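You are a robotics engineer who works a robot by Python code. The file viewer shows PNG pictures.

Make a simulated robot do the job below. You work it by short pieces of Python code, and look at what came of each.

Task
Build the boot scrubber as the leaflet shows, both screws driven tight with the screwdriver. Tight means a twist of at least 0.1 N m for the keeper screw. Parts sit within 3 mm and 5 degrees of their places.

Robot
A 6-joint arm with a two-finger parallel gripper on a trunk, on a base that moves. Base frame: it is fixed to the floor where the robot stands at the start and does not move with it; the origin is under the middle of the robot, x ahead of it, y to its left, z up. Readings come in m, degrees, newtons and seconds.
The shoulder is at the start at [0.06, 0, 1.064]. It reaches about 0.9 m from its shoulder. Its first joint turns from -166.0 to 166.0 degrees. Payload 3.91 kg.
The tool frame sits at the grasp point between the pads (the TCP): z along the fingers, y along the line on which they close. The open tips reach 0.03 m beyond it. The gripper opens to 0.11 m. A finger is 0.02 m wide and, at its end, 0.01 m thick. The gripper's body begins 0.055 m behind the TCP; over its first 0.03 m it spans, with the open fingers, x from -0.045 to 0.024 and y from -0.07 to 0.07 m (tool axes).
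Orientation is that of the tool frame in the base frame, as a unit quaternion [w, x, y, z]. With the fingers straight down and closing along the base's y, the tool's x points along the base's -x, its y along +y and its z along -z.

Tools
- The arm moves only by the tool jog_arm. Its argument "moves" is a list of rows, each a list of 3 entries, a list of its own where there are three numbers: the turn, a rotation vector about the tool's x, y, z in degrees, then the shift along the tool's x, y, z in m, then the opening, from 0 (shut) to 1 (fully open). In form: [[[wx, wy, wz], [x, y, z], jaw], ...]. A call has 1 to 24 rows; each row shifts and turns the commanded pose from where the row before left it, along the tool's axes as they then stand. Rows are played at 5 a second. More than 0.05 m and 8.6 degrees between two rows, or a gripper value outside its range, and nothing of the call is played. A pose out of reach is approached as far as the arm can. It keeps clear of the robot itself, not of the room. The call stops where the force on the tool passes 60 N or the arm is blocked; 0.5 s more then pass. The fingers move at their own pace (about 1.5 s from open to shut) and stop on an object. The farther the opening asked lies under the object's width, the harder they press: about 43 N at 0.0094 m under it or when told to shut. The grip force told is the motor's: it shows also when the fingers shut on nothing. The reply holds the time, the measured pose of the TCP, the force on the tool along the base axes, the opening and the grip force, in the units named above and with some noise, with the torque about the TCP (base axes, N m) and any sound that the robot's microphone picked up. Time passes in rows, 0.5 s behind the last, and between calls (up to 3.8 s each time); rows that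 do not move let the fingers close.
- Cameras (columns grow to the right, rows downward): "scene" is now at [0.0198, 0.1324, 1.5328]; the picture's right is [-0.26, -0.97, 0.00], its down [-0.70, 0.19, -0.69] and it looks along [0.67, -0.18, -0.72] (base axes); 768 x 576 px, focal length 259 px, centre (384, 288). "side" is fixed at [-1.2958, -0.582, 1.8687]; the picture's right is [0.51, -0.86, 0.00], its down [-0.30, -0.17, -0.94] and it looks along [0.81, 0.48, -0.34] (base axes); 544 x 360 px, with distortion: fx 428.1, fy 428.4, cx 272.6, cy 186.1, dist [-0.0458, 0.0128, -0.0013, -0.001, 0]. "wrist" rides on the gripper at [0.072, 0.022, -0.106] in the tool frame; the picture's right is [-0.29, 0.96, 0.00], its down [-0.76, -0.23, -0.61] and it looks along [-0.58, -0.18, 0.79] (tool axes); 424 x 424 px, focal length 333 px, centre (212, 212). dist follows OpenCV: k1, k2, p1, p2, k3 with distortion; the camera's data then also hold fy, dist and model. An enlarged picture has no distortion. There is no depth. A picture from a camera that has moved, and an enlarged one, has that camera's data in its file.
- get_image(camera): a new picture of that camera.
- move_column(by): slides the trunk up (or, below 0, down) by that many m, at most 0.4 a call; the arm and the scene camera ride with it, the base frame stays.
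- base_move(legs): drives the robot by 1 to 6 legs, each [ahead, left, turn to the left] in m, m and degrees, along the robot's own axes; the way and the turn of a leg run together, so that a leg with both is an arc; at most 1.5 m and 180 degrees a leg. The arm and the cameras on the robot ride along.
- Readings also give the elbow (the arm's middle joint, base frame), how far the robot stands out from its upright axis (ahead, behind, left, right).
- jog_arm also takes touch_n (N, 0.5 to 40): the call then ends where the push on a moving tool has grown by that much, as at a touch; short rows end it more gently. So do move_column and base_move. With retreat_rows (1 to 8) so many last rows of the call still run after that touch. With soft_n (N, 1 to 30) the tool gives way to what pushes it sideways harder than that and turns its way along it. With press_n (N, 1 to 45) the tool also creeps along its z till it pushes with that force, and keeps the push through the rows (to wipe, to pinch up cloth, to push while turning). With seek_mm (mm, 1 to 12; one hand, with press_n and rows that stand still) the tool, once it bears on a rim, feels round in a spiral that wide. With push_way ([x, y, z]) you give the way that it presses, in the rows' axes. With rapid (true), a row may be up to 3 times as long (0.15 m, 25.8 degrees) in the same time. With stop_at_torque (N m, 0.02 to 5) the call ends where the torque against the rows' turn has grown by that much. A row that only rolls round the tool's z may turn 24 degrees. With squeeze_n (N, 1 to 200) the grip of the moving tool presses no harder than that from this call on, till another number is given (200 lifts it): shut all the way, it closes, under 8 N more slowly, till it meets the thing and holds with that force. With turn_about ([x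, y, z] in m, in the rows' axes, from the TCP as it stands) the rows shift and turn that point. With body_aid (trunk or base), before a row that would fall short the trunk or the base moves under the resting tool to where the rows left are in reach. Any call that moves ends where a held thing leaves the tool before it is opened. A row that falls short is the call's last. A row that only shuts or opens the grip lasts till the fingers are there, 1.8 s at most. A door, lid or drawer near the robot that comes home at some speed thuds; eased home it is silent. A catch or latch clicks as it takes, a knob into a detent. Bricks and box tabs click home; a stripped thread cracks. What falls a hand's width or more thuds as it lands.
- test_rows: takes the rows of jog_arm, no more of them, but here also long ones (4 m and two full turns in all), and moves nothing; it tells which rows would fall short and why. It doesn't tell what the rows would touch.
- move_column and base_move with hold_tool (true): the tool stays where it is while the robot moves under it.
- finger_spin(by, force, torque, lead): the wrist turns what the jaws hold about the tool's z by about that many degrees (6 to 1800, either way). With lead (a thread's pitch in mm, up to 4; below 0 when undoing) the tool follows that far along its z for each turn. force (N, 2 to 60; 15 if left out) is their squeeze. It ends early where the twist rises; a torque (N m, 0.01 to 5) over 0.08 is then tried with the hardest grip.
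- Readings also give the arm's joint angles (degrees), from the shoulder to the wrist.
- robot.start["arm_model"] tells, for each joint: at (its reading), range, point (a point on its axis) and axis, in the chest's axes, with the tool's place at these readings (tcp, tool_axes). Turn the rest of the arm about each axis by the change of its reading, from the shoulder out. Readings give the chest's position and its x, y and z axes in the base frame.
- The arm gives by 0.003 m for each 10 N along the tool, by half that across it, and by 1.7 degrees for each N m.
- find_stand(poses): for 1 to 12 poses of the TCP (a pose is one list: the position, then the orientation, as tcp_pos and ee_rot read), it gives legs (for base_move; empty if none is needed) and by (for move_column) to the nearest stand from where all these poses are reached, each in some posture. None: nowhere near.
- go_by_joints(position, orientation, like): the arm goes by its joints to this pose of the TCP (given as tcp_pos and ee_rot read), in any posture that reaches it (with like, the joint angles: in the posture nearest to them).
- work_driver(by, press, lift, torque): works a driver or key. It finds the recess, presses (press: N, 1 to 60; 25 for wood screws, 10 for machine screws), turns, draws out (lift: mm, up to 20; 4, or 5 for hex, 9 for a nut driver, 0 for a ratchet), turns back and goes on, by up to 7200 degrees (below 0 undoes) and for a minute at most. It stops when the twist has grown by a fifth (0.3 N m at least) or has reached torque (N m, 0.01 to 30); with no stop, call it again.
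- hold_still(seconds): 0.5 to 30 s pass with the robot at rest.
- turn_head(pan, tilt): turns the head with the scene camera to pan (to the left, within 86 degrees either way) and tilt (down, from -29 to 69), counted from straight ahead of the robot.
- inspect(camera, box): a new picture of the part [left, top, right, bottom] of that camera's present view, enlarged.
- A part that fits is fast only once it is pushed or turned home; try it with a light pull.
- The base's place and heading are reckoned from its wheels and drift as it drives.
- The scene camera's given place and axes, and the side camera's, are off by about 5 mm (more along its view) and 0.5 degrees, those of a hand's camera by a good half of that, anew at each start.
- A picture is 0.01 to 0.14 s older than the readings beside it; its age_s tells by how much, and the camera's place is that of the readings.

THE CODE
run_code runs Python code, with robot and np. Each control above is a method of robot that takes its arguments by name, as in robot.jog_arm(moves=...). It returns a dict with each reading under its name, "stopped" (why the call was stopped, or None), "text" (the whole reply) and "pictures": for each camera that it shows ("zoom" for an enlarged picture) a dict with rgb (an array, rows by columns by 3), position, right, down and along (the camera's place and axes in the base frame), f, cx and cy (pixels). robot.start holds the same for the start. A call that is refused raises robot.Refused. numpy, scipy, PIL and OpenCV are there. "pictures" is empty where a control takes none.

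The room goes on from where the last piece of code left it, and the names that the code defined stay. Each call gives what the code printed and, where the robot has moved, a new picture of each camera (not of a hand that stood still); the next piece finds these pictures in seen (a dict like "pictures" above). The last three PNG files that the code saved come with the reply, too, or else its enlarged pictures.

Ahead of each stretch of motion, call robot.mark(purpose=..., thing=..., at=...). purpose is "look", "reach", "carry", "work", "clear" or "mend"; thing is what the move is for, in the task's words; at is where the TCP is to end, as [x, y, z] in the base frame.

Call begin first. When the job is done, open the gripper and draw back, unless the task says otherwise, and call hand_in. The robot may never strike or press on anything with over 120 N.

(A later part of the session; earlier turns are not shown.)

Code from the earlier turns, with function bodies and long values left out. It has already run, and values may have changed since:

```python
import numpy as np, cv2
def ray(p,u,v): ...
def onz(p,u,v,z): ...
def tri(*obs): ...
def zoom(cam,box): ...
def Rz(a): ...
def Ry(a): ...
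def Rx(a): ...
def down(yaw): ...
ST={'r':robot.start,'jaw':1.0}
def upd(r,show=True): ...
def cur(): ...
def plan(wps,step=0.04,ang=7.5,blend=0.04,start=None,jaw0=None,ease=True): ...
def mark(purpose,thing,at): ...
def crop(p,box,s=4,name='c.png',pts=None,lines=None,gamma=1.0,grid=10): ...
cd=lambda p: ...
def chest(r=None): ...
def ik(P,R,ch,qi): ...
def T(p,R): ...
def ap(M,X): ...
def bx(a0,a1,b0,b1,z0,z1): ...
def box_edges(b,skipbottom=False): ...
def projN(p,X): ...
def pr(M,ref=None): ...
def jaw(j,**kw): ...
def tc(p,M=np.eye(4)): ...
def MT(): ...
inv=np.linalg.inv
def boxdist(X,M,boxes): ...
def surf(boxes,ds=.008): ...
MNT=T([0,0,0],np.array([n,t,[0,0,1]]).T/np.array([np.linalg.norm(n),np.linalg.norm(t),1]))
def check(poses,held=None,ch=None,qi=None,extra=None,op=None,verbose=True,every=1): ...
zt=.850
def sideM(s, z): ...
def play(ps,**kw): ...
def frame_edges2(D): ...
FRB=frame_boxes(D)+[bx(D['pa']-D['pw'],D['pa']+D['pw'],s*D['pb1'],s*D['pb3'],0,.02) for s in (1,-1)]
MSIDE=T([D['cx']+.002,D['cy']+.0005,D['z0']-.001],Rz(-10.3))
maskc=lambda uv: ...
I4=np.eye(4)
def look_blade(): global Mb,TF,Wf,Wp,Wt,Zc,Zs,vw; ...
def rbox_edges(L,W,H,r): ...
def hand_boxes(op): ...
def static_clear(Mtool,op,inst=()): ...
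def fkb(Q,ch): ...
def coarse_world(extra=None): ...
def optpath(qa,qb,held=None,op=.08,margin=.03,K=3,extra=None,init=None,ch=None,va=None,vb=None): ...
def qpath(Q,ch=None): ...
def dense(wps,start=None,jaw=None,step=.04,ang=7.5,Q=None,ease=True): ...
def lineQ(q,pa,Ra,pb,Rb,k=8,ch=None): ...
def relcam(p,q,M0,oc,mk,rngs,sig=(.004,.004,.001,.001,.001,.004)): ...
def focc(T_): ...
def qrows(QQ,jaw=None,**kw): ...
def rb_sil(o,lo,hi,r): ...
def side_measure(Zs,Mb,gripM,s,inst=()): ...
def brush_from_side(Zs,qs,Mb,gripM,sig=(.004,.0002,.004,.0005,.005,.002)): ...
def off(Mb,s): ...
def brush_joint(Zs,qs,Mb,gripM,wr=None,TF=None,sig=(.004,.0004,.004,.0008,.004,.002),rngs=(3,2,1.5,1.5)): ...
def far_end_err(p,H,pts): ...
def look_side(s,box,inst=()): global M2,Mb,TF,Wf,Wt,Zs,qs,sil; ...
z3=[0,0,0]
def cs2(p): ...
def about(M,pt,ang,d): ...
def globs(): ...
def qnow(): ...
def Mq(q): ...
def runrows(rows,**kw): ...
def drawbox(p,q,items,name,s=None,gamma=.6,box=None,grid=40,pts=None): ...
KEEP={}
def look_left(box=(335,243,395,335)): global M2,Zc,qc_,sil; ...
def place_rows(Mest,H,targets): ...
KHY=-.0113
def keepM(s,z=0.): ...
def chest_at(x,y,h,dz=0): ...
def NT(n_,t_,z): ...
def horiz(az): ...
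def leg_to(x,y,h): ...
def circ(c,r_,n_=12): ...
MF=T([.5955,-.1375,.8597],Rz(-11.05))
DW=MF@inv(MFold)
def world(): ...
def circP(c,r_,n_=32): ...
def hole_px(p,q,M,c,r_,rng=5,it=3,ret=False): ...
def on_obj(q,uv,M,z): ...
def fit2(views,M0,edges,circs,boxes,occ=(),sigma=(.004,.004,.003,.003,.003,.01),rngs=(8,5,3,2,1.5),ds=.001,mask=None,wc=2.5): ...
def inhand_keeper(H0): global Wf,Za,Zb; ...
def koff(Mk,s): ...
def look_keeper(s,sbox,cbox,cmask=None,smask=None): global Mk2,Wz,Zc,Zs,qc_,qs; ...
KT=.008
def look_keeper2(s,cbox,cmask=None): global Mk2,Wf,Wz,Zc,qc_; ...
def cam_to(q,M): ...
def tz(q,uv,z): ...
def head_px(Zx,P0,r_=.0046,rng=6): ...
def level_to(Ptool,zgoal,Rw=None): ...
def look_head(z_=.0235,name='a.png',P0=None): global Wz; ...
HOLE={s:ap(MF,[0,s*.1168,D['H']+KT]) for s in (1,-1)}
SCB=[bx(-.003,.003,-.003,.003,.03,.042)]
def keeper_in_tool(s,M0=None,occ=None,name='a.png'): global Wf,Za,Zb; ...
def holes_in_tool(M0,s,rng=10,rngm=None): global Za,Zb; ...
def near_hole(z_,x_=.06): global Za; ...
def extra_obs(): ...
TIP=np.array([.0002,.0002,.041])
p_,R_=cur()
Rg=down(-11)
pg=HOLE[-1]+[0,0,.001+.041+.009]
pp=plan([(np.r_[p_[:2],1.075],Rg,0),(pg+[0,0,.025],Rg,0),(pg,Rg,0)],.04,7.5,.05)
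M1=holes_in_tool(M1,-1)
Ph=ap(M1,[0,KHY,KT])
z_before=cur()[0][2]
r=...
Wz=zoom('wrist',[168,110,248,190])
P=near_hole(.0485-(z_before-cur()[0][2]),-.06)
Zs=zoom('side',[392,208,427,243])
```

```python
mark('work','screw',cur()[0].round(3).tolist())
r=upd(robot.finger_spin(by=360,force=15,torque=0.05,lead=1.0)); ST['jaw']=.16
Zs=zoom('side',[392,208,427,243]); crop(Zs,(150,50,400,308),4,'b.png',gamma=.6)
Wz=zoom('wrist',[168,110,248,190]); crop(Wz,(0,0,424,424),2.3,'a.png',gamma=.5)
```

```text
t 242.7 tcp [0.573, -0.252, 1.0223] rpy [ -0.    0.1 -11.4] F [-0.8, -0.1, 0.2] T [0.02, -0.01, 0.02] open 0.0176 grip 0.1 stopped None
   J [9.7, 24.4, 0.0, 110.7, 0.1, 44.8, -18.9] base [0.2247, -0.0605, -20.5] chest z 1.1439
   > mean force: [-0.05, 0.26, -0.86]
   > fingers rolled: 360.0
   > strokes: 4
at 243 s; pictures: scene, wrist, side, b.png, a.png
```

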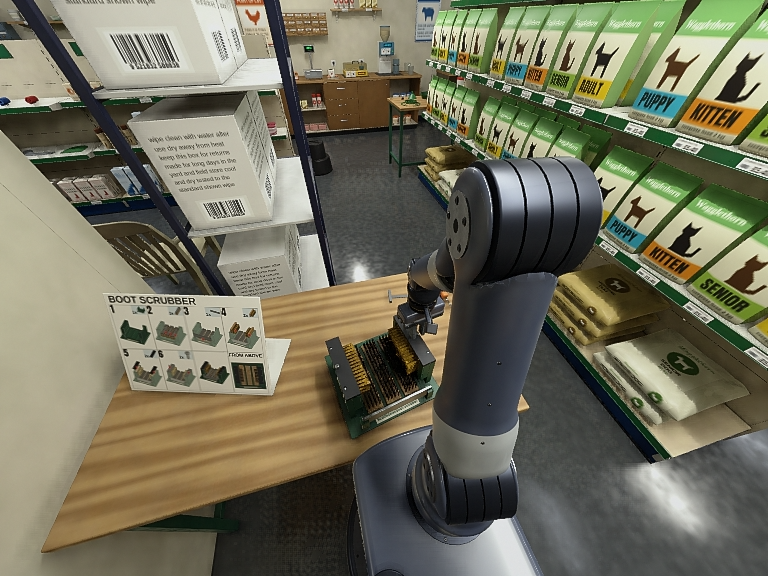

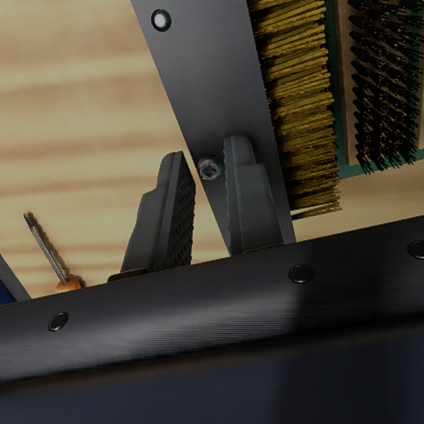

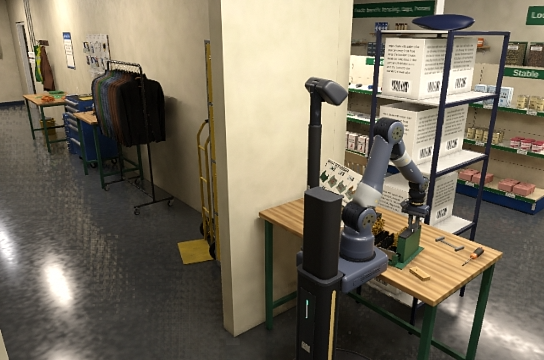

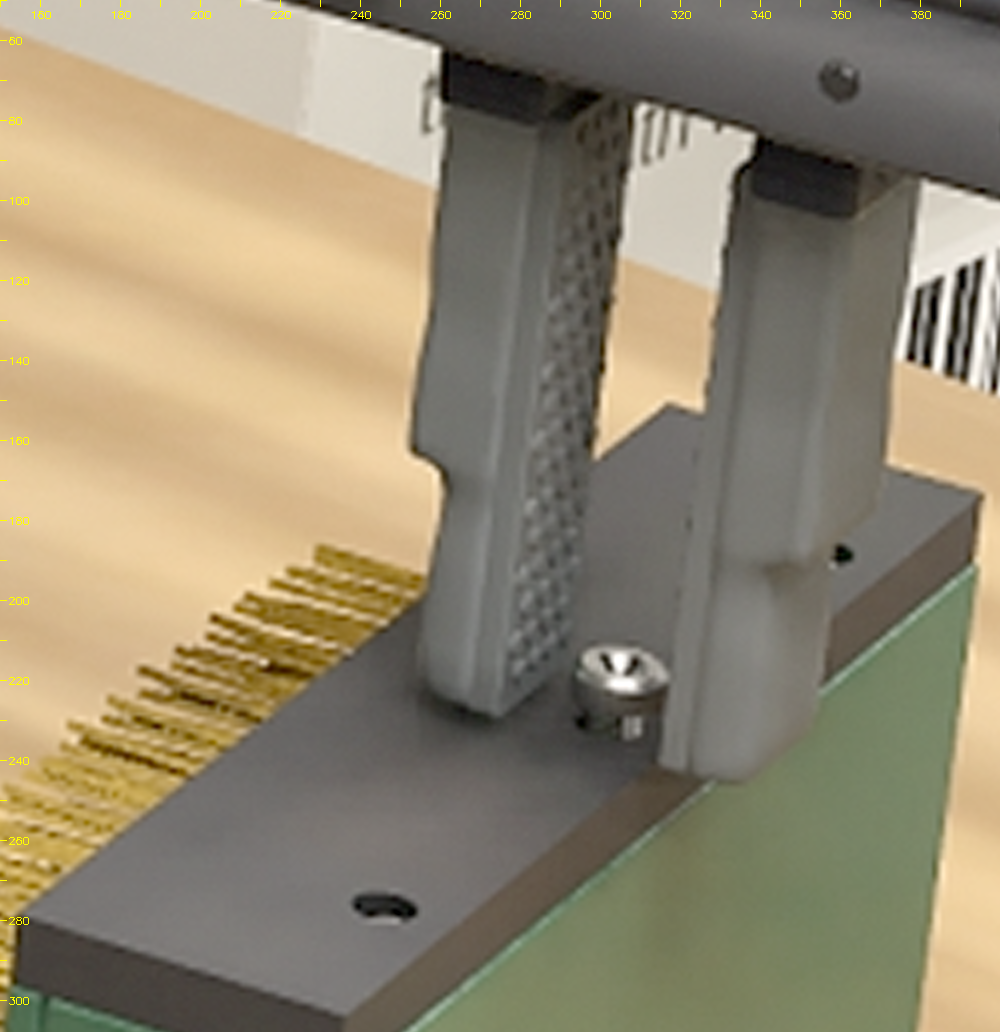

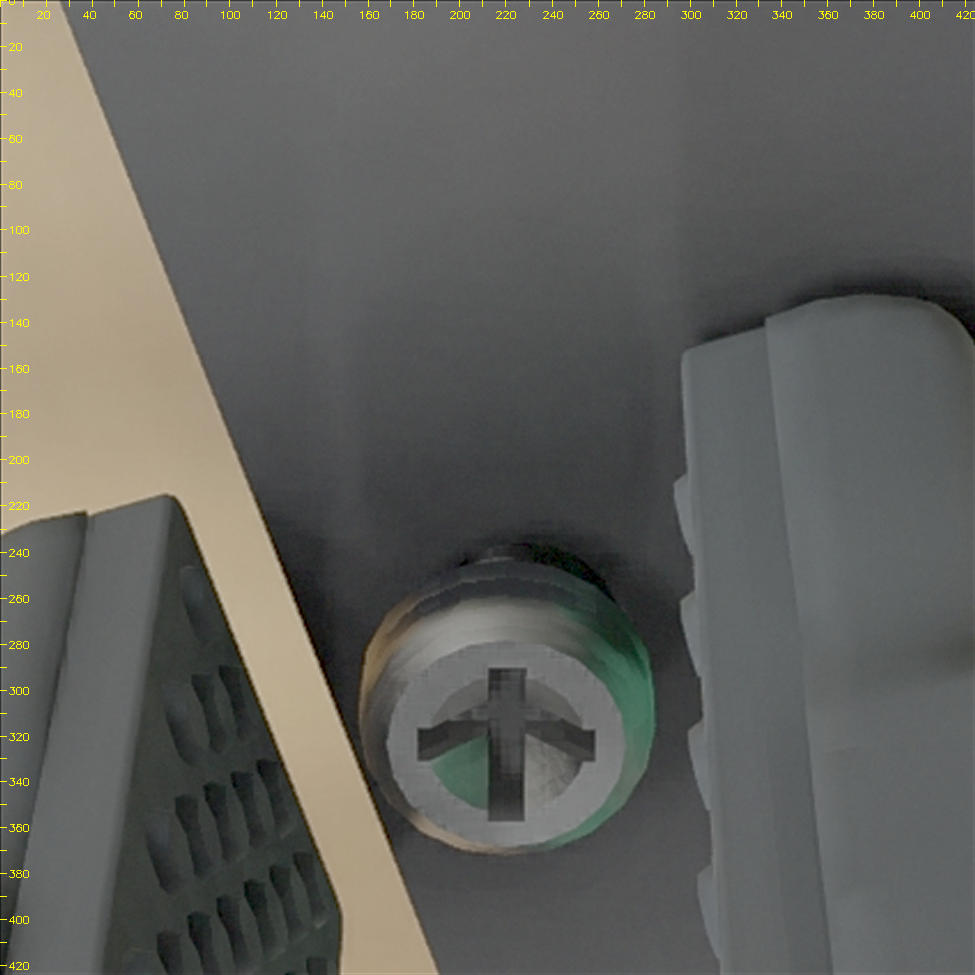

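```python
_eo4=extra_obs
def extra_obs():
    W=_eo4(); W['scR']=(MF,[bx(-.006,.006,-.123,-.111,.13,.141)]); W['screws']=(T([.433,-.3305,zt],Rz(53.2)),[bx(-.045,.045,-.02,.02,0,.017)]); return W
tipW=ap(DW,[.5937,-.4711,.8675]); rearW=ap(DW,[.7959,-.5423,.8675]); azD=np.degrees(np.arctan2(*(tipW-rearW)[[1,0]])); print(tipW,rearW,azD)
MNTn=DW@MNT; print(pr(MNTn))
# driver frame: origin at the rear end on the axis, x toward the tip
DB=[bx(0,.106,-.0175,.0175,-.0175,.0175),bx(.106,.214,-.003,.003,-.003,.003)]
MD0=T(rearW,Rz(azD))
def sideG(MD,back=0.,g=.03): # tool from behind, camera up
    return MD@T([g-back,0,0],horiz(0))
def topG(MD,g=.055,up=0.): return MD@T([g,0,.0165+up],down(180))
for n0 in (.50,.54,.58):
  for az in (30,38,45,52):
    MD=T(ap(MNTn,[n0,-.295-.012,0])*[1,1,0]+[0,0,.8685],Rz(az)); G=sideG(MD); G2=sideG(MD,.065)
    q1,e1=ik(G[:3,3],G[:3,:3],chest(),np.array([70,88,0,62,45,105,20.])); q2,e2=ik(G2[:3,3],G2[:3,:3],chest(),q1)
    Wt_=world()['table']; ex=extra_obs()
    hp=ap(G,surf(hand_boxes(.06)[:4])); dtab=boxdist(hp,*Wt_).min(); dblk=boxdist(ap(MD,surf(DB)),*ex['screws']).min(); dfr=boxdist(ap(MD,surf(DB)),MF,FRB).min()
    print(n0,az,q1.round(0),round(e1,1),q2.round(0),round(e2,1),'table',round(dtab,3),'block',round(dblk,3),'frame',round(dfr,3))
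```

```text
[ 0.5892 -0.4767  0.8675] [ 0.7903 -0.5509  0.8675] 159.75147739936745
(array([2.5, 3.1, 0. ]), array([  0.  ,   0.  , -21.15]))
0.5 30 [ 78.  88.   0.  68.  54. 105.  20.] 0.0 [ 84.  91.   0.  57.  50. 112.  24.] 0.0 table -0.0 block 0.024 frame 0.083
0.5 38 [ 76.  89.   0.  63.  49. 109.  20.] 0.0 [ 81.  92.   0.  53.  46. 115.  25.] 5.9 table 0.008 block 0.011 frame 0.062
0.5 45 [ 75.  90.   0.  60.  44. 113.  20.] 0.0 [ 79.  91.   0.  52.  42. 115.  24.] 18.9 table 0.015 block -0.001 frame 0.047
0.5 52 [ 73.  90.   0.  57.  39. 115.  20.] 3.8 [ 77.  90.   0.  51.  38. 115.  23.] 31.2 table 0.023 block -0.001 frame 0.034
0.54 30 [ 74.  89.   0.  65.  59. 104.  22.] 0.0 [ 80.  91.   0.  55.  55. 111.  27.] 0.0 table -0.0 block 0.055 frame 0.09
0.54 38 [ 72.  90.   0.  61.  53. 109.  23.] 0.0 [ 77.  93.   0.  50.  51. 115.  28.] 3.4 table 0.008 block 0.045 frame 0.069
0.54 45 [ 70.  91.   0.  57.  49. 113.  24.] 0.0 [ 75.  92.   0.  48.  47. 115.  28.] 17.5 table 0.015 block 0.034 frame 0.054
0.54 52 [ 69.  91.   0.  54.  44. 115.  23.] 4.9 [ 73.  91.   0.  48.  43. 115.  27.] 31.0 table 0.023 block 0.023 frame 0.041
0.58 30 [ 69.  89.   0.  62.  63. 104.  25.] 0.0 [ 75.  92.   0.  53.  59. 110.  30.] 0.0 table -0.0 block 0.087 frame 0.097
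0.58 38 [ 68.  91.   0.  57.  58. 108.  27.] 0.0 [ 73.  94.   0.  46.  56. 115.  32.] 1.3 table 0.008 block 0.079 frame 0.076
0.58 45 [ 66.  92.   0.  52.  54. 113.  28.] 0.0 [ 72.  94.   0.  44.  52. 115.  32.] 16.4 table 0.015 block 0.071 frame 0.061
0.58 52 [ 65.  92.   0.  50.  49. 115.  28.] 6.2 [ 70.  93.   0.  43.  48. 115.  31.] 31.1 table 0.023 block 0.061 frame 0.048
at 243 s; pictures: none, as the robot has not moved
```

```python
G=topG(MD0); print(pr(G)); p_,R_=cur()
mark('reach','screwdriver',G[:3,3].round(3).tolist())
pp=plan([(p_+[0,0,.045],R_,.25),(np.r_[(p_[:2]*.4+G[:2,3]*.6),1.045],G[:3,:3],.5),(G[:3,3]+[0,0,.075],G[:3,:3],.52),(G[:3,3]+[0,0,.045],G[:3,:3],.52)],.04,7.5,.035)
Q=check(pp+plan([(G[:3,3],G[:3,:3],.5)],start=pp[-1][:2]),extra=extra_obs())
r=play(pp,squeeze_n=200)
Wf=robot.get_image(camera='wrist')['pictures']['wrist']
Td=inv(MT())@MD0
drawbox(Wf,tc(Wf),[(Td,box_edges(DB[0])),(Td,box_edges(DB[1]))],'a.png',gamma=.7)
Zs=zoom('side',[450,235,500,275])
crop(Zs,(0,0,544,358),2,'b.png',gamma=.8,grid=40)
```

```text
(array([ 738.7, -531.9,  884. ]), array([180.  ,   0.  , 159.75]))
rows 15 ik err max 0.0 J min [ 10.  21.   0.  37.  -0.  48. -24.] max [ 24.  77.   0. 110.  -0.  71. -19.] end [ 24.  77.   0.  37.  -0.  66. -24.] maxstep 10.0
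   {('hand', 'table'): (0.004, 14), ('hand', 'frame'): (0.0289, 0), ('hand', 'inR'): (0.03, 0), ('hand', 'H'): (0.0342, 14), ('hand', 'kR'): (0.0207, 0), ('hand', 'scR'): (0.011, 0)}
t 246.3 tcp [0.7389, -0.5345, 0.9287] rpy [  0.1   0.  -20.5] F [0.0, -0.3, 0.0] T [0.02, -0.02, 0.03] open 0.0566 grip 0.1 stopped None
   J [24.1, 72.8, 0.0, 37.8, 0.1, 69.4, -24.2] base [0.2247, -0.0605, -20.5] chest z 1.1442
   > joints allow a turn about the tool's z of: [190.0, -140.0]
at 246 s; pictures: scene, wrist, side, a.png, b.png
```

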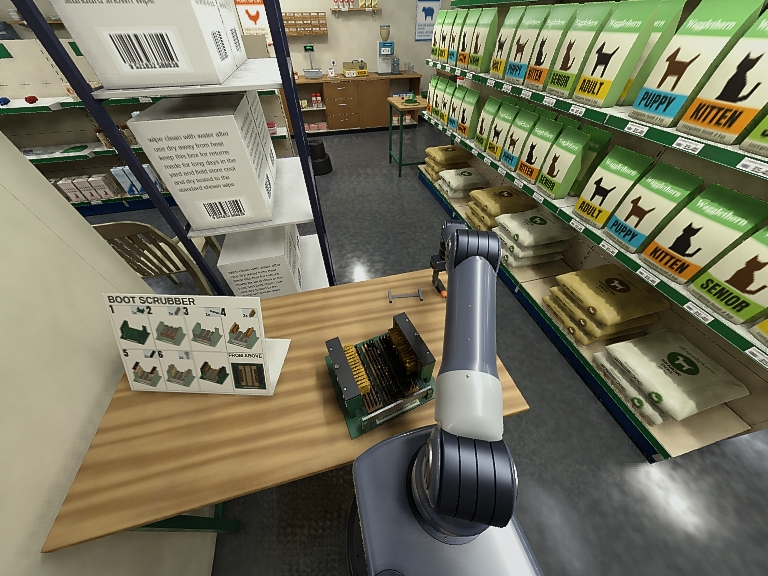

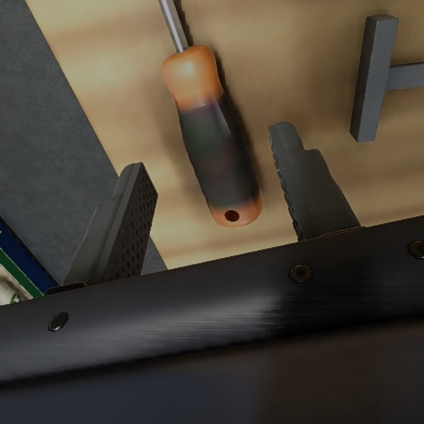

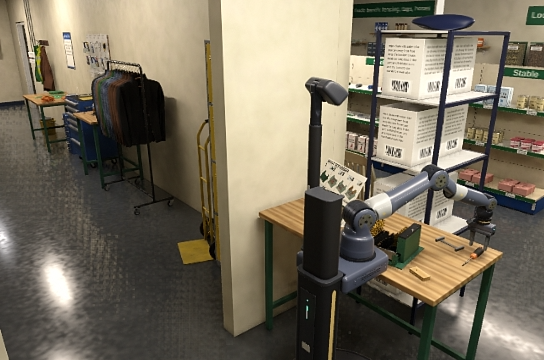

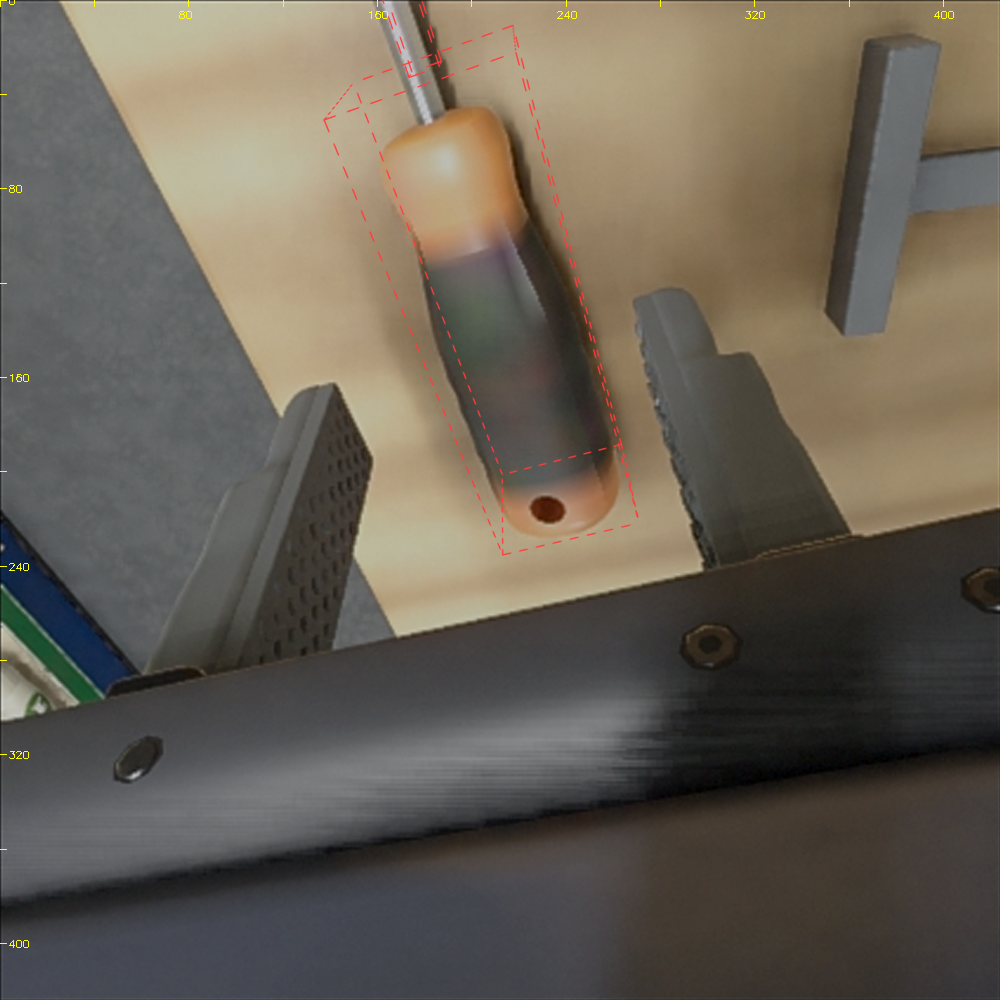

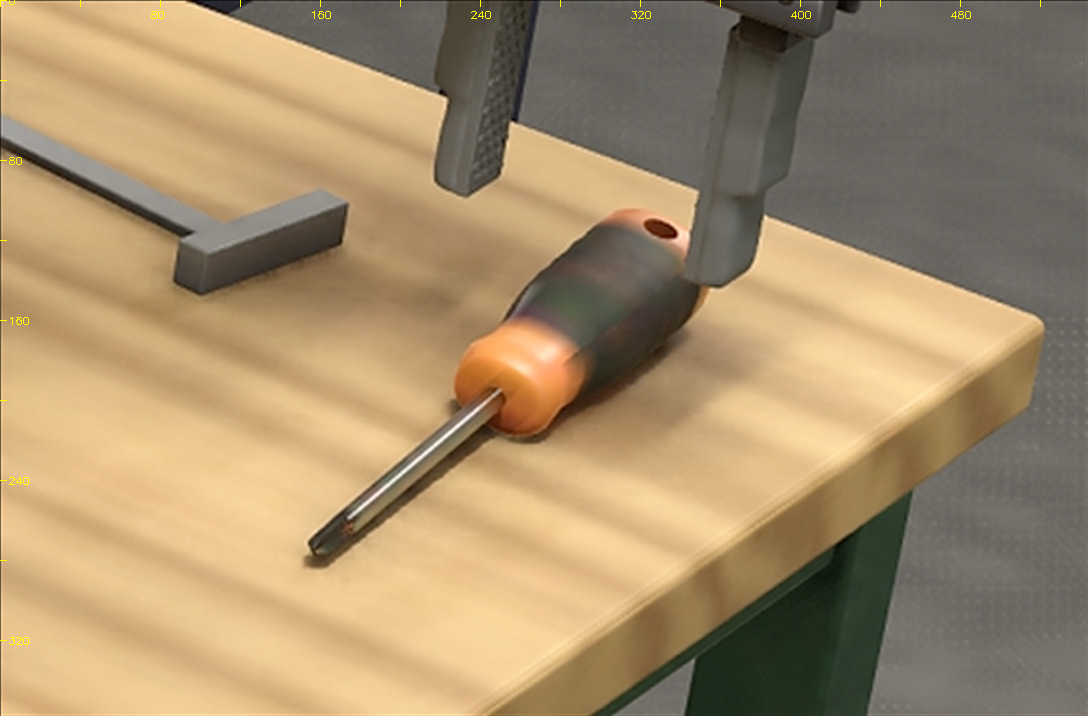

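```python
def sidecam(Z): return cam_to(cd(Z),MF@inv(MSIDE))
qS=sidecam(Zs); qC=cam_to(cs2(KEEP['SD2']),DW); qW=cam_to(tc(Wf),MT())
print('hole',tri((qS,330,114.5),(qC,352,100),(qW,232,216)))
print('collar',tri((qS,250,197),(qC,376,303)),tri((qS,250,197),(qC,376,303),(qW,184.5,52)))
print('tip',tri((qS,157,276),(qC,426,526)))
Zw1=zoom('wrist',[110,0,310,240]); crop(Zw1,(0,0,424,424),2.3,'a.png',gamma=.7)
for uv in [(26,0),(168,270)]: print(ap(inv(MNTn),onz(qW,*uv,.851)))
```

```text
hole (array([ 0.7821, -0.5511,  0.8791]), [0.0008, 0.0016, 0.0014])
collar (array([ 0.6984, -0.5203,  0.8604]), [0.0014, 0.0014]) (array([ 0.6997, -0.5205,  0.8597]), [0.0014, 0.0016, 0.0005])
tip (array([ 0.6012, -0.4869,  0.8538]), [0.0006, 0.0006])
[ 0.799  -0.3011  0.851 ]
[ 0.9892 -0.3031  0.851 ]
at 246 s; pictures: a.png
```

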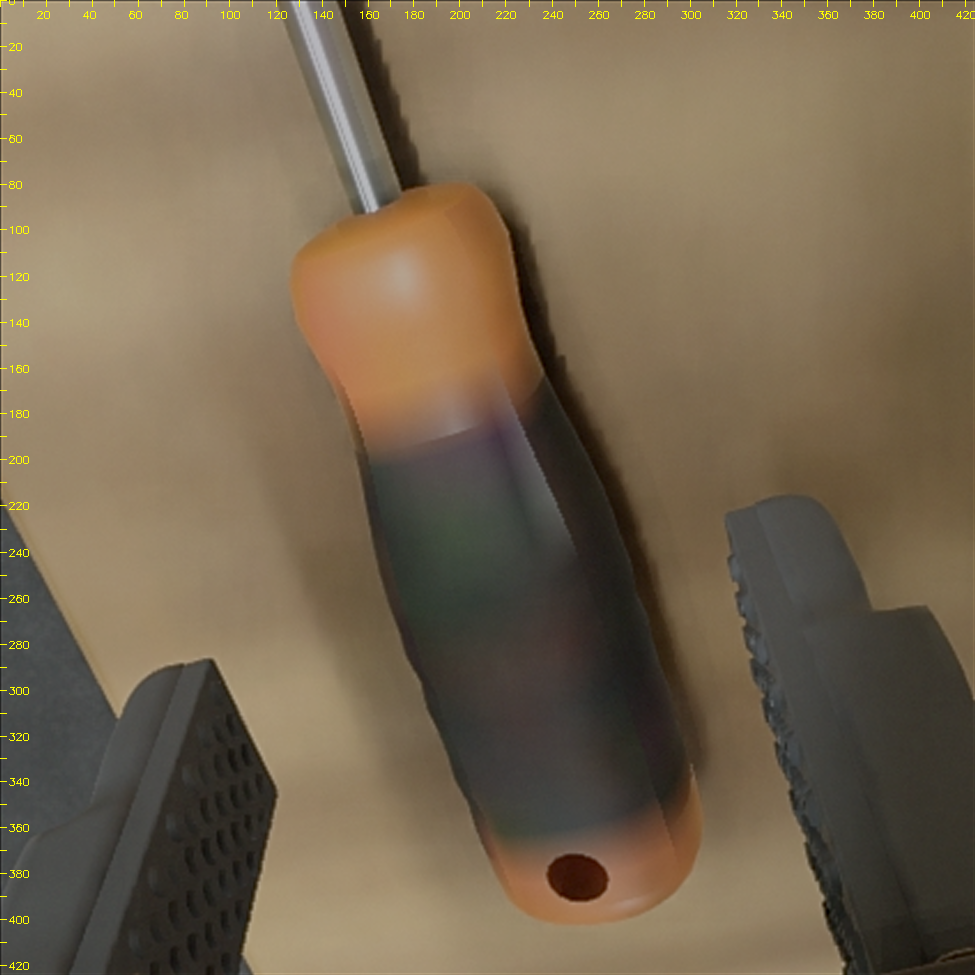

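```python
q=tc(Zw1); zax=.9287-.8655
def mid(qa,uvl,uvr,z_):
    o,a_=ray(qa,*uvl); o,b_=ray(qa,*uvr); d_=(a_+b_); d_/=np.linalg.norm(d_); P=o+d_*(z_-o[2])/d_[2]; return P, np.linalg.norm(P-o)*np.sin(np.arccos(a_@b_)/2)*2
for nm,l_,r_,z_ in [('shaft',(127,3),(149,-3),zax+.004),('shaft',(155,90),(174,83),zax+.003),('collar',(127,122),(221,98),zax+.003),('fat',(170,258),(268,225),zax),('fat2',(190,315),(286,285),zax),('rear',(212,368),(302,340),zax-.002)]:
    P,dia=mid(q,l_,r_,z_); print(nm,P.round(4),round(dia,4))
print('hole',tz(q,(251,381),zax-.002-.013))
```

```text
shaft [0.0636 0.0002 0.0672] 0.0057
shaft [ 0.0432 -0.0002  0.0662] 0.0054
collar [0.0369 0.0003 0.0662] 0.0265
fat [-0.0024  0.0012  0.0632] 0.0317
fat2 [-0.0241  0.0012  0.0632] 0.033
rear [-0.0457  0.002   0.0612] 0.0326
hole [-0.0466 -0.001   0.0482]
at 246 s; pictures: none, as the robot has not moved
```

```python
r=upd(robot.jog_arm(moves=[[[0,0,-.8],[0,.0009,.02],.5],[z3,[0,0,.015],.46],[z3,[0,0,.0085],.44]])); ST['jaw']=.44
r=jaw(.1)
Wf=robot.get_image(camera='wrist')['pictures']['wrist']
Zs=zoom('side',[450,235,500,275]); crop(Zs,(0,0,544,358),2,'b.png',gamma=.8,grid=40)
crop(Wf,(0,0,424,424),2.3,'a.png',gamma=.7)
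MGtop=MT()
```

```text
t 247.3 tcp [0.74, -0.5327, 0.8861] rpy [  0.1   0.2 -19.3] F [-0.5, 0.0, 0.0] T [-0.01, 0.01, -0.03] open 0.0487 grip 0.1 stopped None
   J [24.0, 77.0, 0.0, 36.9, 0.0, 66.3, -25.1] base [0.2247, -0.0605, -20.5] chest z 1.1442
   > joints allow a turn about the tool's z of: [190.0, -140.0]
t 248.1 tcp [0.7397, -0.5331, 0.8869] rpy [  0.   -0.2 -19.5] F [0.0, 0.4, 0.4] T [-0.02, 0.06, -0.02] open 0.0317 grip 43.1 stopped None
   J [24.0, 76.6, 0.0, 37.7, 0.1, 65.5, -25.1] base [0.2247, -0.0605, -20.5] chest z 1.1442
   > mean force: [0.04, -0.12, -0.02]
   > joints allow a turn about the tool's z of: [190.0, -140.0]
at 248 s; pictures: scene, wrist, side, b.png, a.png
```

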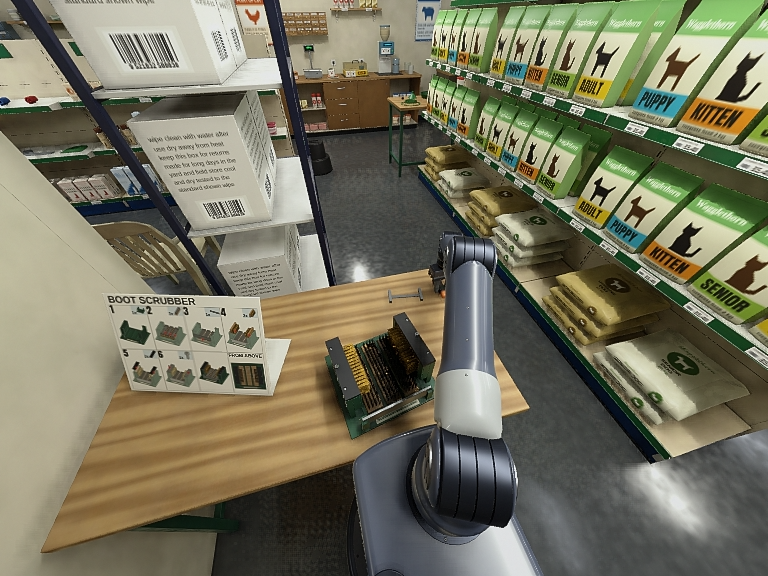

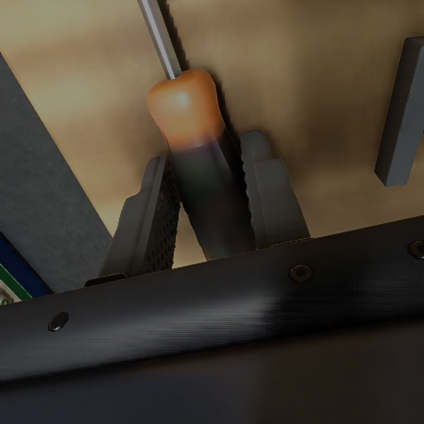

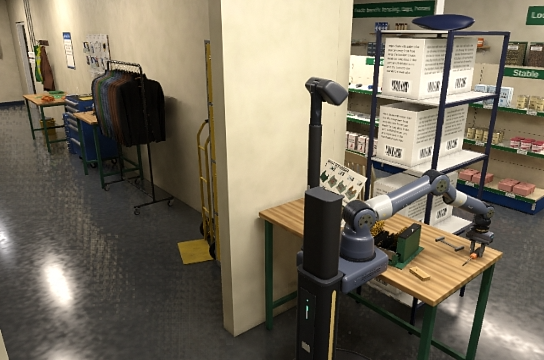

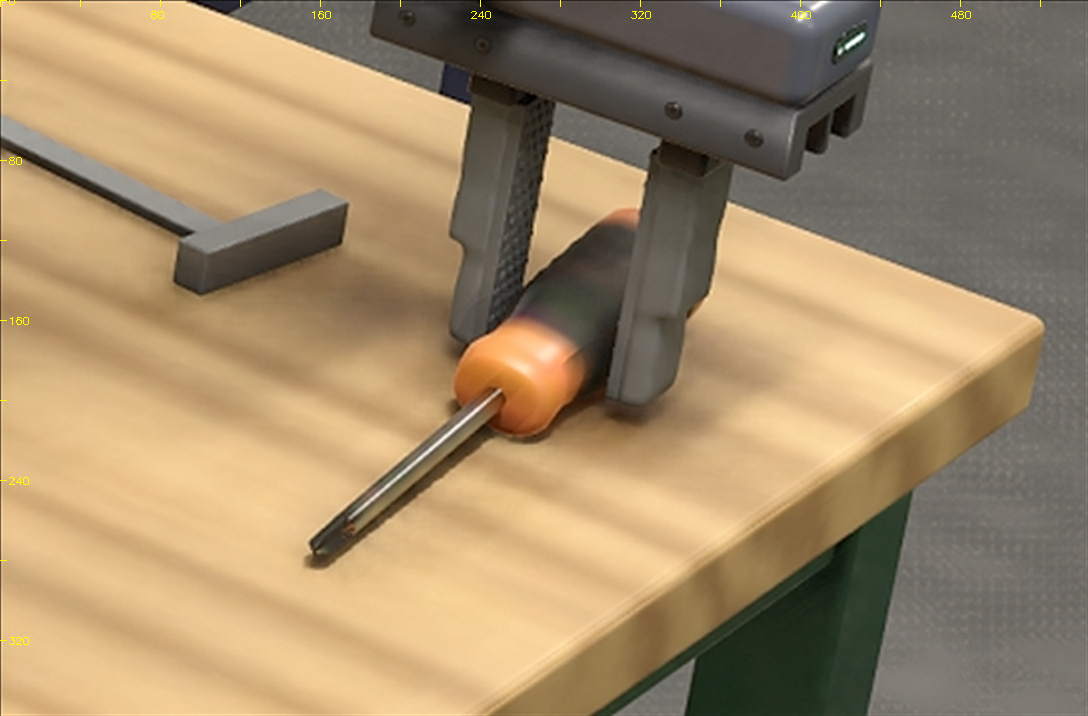

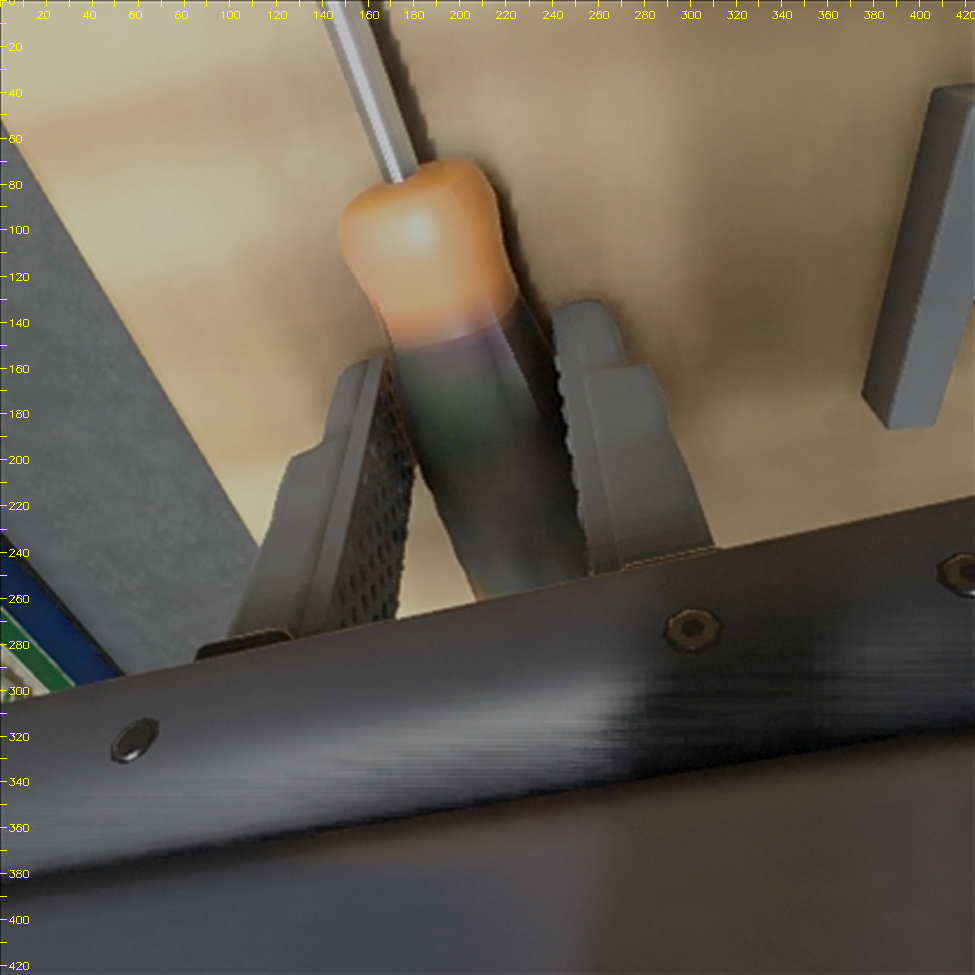

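```python
DB=[bx(0,.101,-.0165,.0165,-.0165,.0165),bx(.101,.204,-.003,.003,-.003,.003)]
HD1=T([-.056,0,.0175],Rx(180)@Ry(3.6)); print(ap(HD1,[.204,0,0]))
AZ=38.; rearS=ap(MNTn,[.55,-.301-.018,0]); dS=Rz(AZ)@[1,0,0]
Gs=T(np.r_[(rearS+.056*dS)[:2],MGtop[2,3]],down(AZ+180)); print(pr(Gs))
p_,R_=cur()
mark('carry','screwdriver',Gs[:3,3].round(3).tolist())
pp=plan([(p_+[0,0,.055],R_,None),(Gs[:3,3]+[0,0,.055],Gs[:3,:3],None),(Gs[:3,3]+[0,0,.008],Gs[:3,:3],None)],.04,7.5,.03)
Q=check(pp,held=(HD1,DB),op=.032,extra=extra_obs())
r=play(pp)
Wf=robot.get_image(camera='wrist')['pictures']['wrist']
Zs=zoom('side',[430,245,480,290]); crop(Zs,(0,0,544,358),2,'b.png',gamma=.8,grid=40)
```

```text
[0.1476 0.     0.0303]
(array([ 444.5, -458.4,  886.9]), array([180.,   0.,  38.]))
rows 21 ik err max 0.0 J min [ 24.  44.   0.  38.   0.  31. -25.] max [46. 75.  0. 99.  0. 68. 76.] end [46. 50.  0. 99.  0. 31. 76.] maxstep 7.0
   {('hand', 'table'): (0.0149, 20), ('hand', 'H'): (0.0497, 0), ('held', 'table'): (0.0046, 20)}
t 252.7 tcp [0.4427, -0.4566, 0.8969] rpy [  -0.4    0.  -142.2] F [-0.2, 0.1, -1.7] T [-0.01, 0.02, 0.02] open 0.0317 grip 42.9 stopped None
   J [46.0, 49.4, 0.0, 98.8, -0.2, 32.2, 75.9] base [0.2247, -0.0605, -20.5] chest z 1.1445
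   > joints allow a turn about the tool's z of: [90.0, -250.0]
at 253 s; pictures: scene, wrist, side, b.png
```

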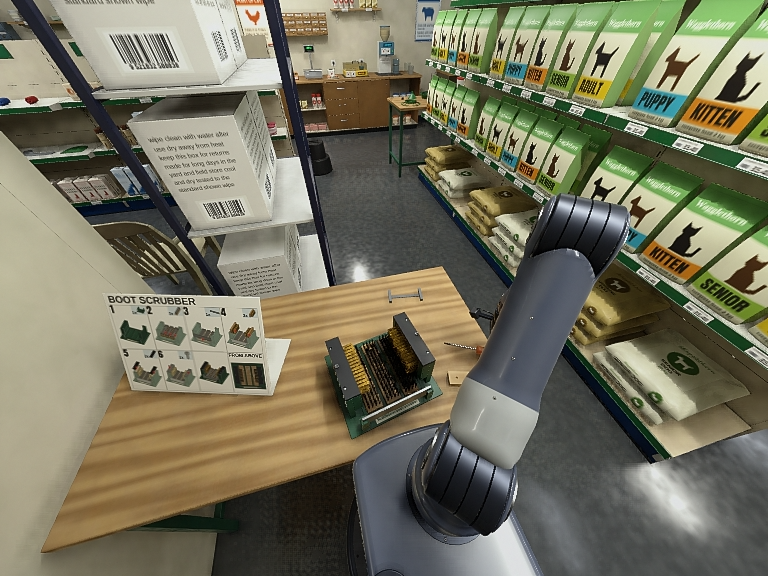

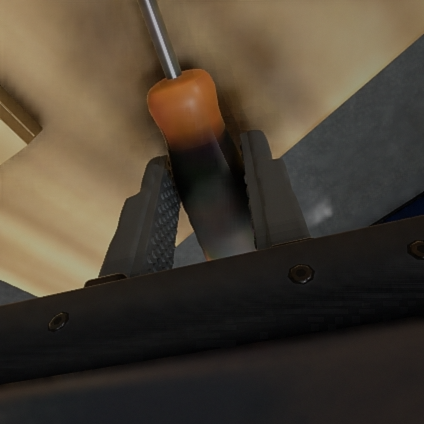

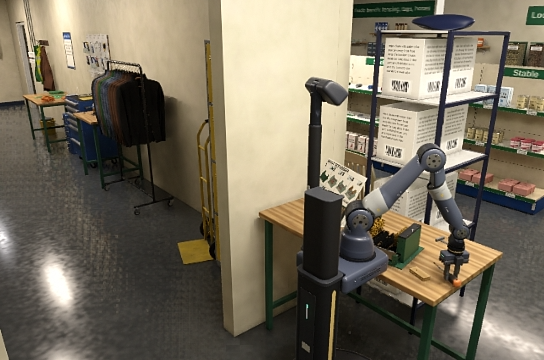

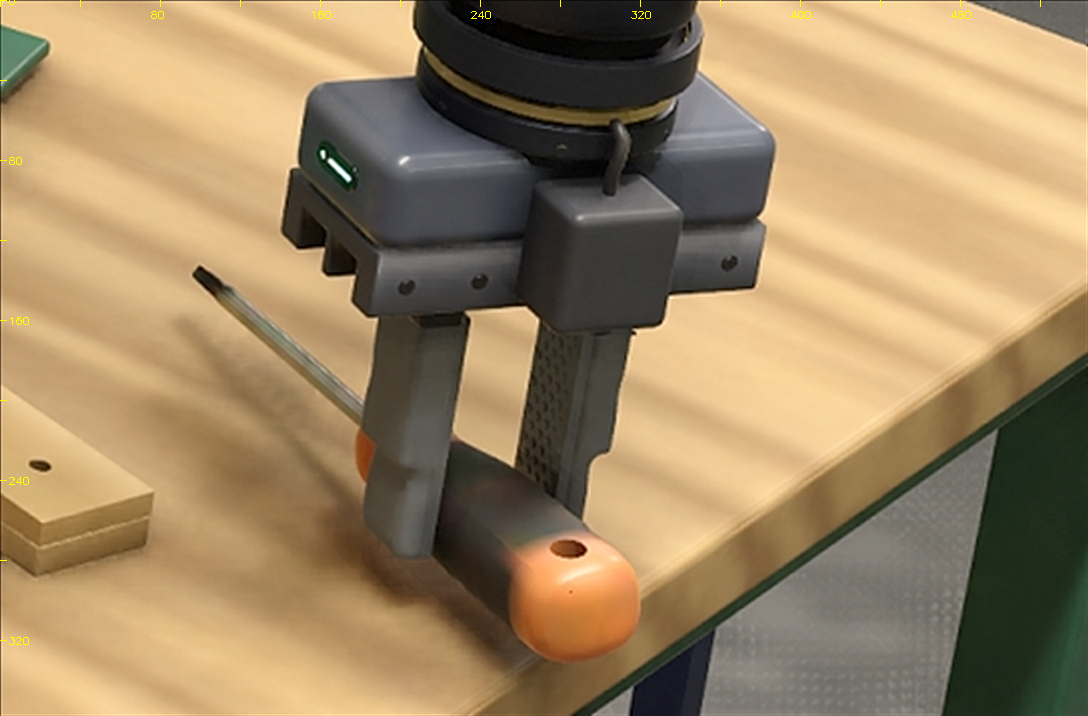

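```python
q=tc(Wf); zt_=.8969-.851
e1,e2=tz(q,(422,36.5),zt_),tz(q,(178,245),zt_); print(e1,e2,'edge crosses axis at x',e1[0]+(e2[0]-e1[0])*(0-e1[1])/(e2[1]-e1[1]))
qS=cam_to(sidecam(Zs),inv(MT()))
def on_y0(q,uv,y=0):
    o,d_=ray(q,*uv); return o+d_*(y-o[1])/d_[1]
print('rear',on_y0(qS,(285.5,296)),'tip',on_y0(qS,(98,135)))
r=upd(robot.jog_arm(moves=[[z3,[0,0,.004],.1],[z3,[0,0,.003],.1],[z3,[0,0,.002],.1],[z3,[0,0,.002],.1],[z3,[0,0,.0015],.1]],touch_n=3))
Zs=zoom('side',[430,245,480,290]); crop(Zs,(0,0,544,358),2,'b.png',gamma=.8,grid=40)
```

```text
[0.0226 0.0976 0.0459] [-0.0574 -0.0387  0.0459] edge crosses axis at x -0.03469156959751413
rear [-0.0469  0.      0.0192] tip [0.1493 0.     0.0348]
t 254.3 tcp [0.4439, -0.4563, 0.8868] rpy [  -0.4    0.  -142.2] F [-0.3, 1.0, -0.8] T [-0.03, 0.03, 0.01] open 0.0317 grip 43.2 stopped stopped in row 5: the force on the tool changed by as much as was asked; the commanded pose now lies on the row's line, as far along as the tool got
   J [45.9, 51.0, 0.0, 98.4, -0.2, 31.0, 75.9] base [0.2247, -0.0605, -20.5] chest z 1.1445
   > joints allow a turn about the tool's z of: [90.0, -250.0]
   > stopped in row 5: the force on the tool changed by as much as was asked; the commanded pose now lies on the row's line, as far along as the tool got
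at 254 s; pictures: scene, wrist, side, b.png
```

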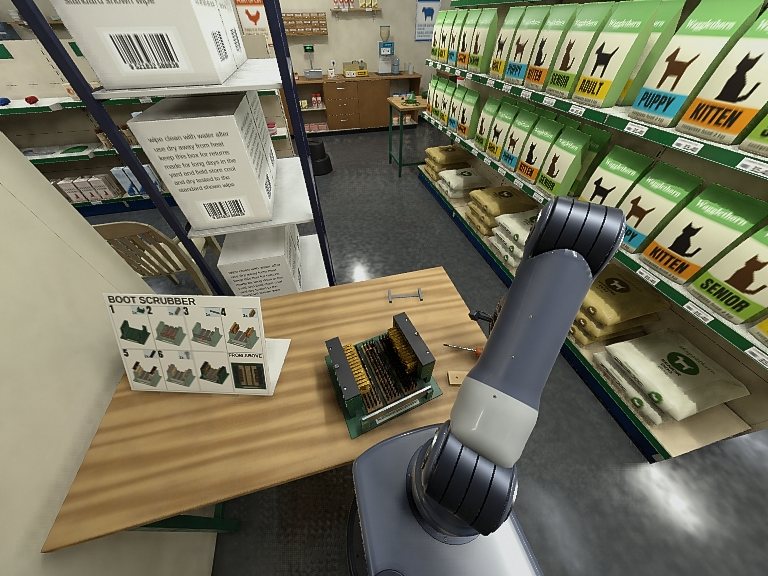

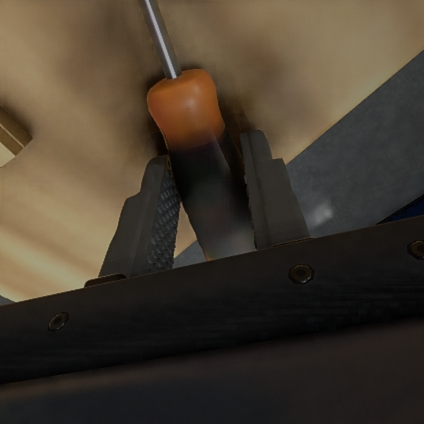

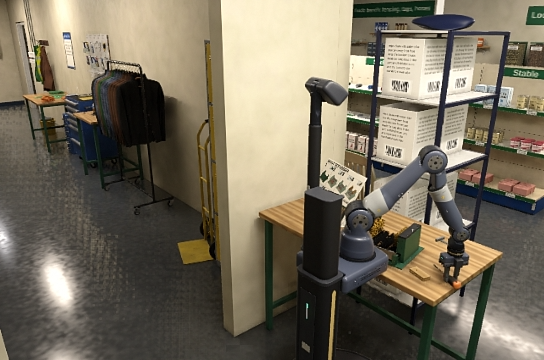

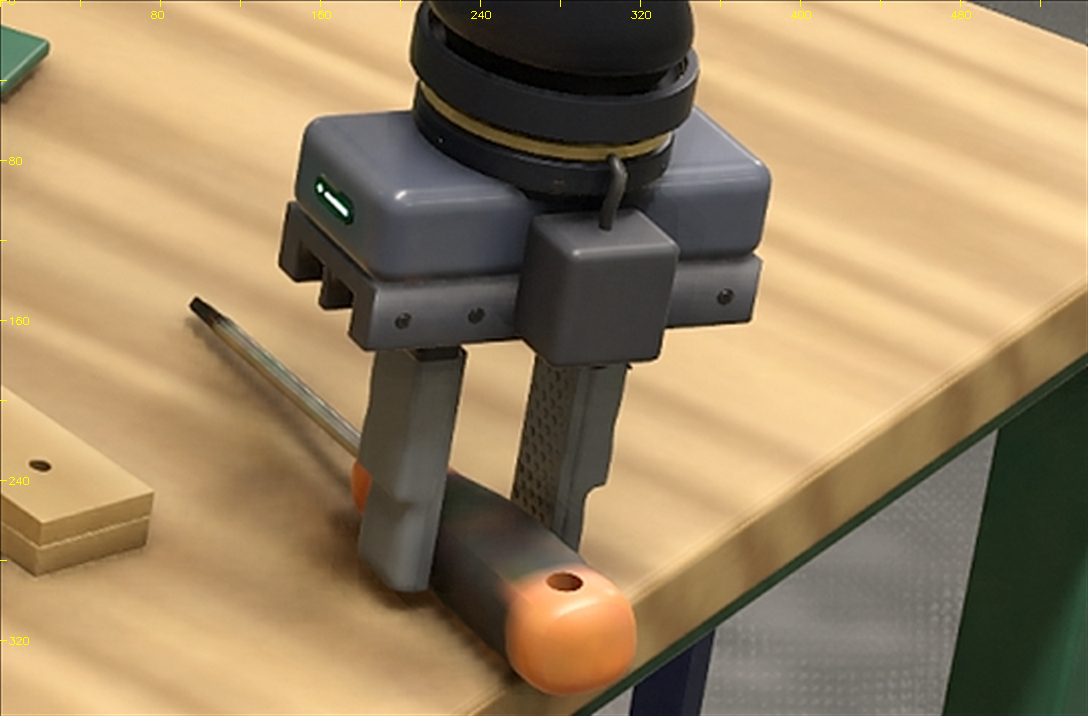

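```python
mark('clear','screwdriver',(cur()[0]+[0,0,.04]).round(3).tolist())
r=upd(robot.jog_arm(moves=[[z3,z3,.5]])); ST['jaw']=.5
MGset=MT()
Wf=robot.get_image(camera='wrist')['pictures']['wrist']; Zw2=zoom('wrist',[100,0,300,270])
Zs=zoom('side',[430,245,480,290]); crop(Zs,(0,0,544,358),2,'b.png',gamma=.8,grid=40)
Zc=zoom('scene',[435,330,495,370]); crop(Zc,(0,0,768,576),1.3,'c.png',gamma=.8,grid=40)
crop(Zw2,(0,0,424,424),2.3,'a.png',gamma=.6)
```

```text
t 255.0 tcp [0.4444, -0.4565, 0.8868] rpy [  -0.4    0.  -142.2] F [1.1, -0.4, 0.0] T [0.01, -0.02, 0.01] open 0.0549 grip 0.0 stopped None
   J [45.8, 51.1, 0.0, 98.3, -0.2, 31.0, 76.1] base [0.2247, -0.0605, -20.5] chest z 1.1445
   > mean force: [0.39, -0.05, -0.12]
   > joints allow a turn about the tool's z of: [90.0, -250.0]
at 255 s; pictures: scene, wrist, side, b.png, c.png, a.png
```

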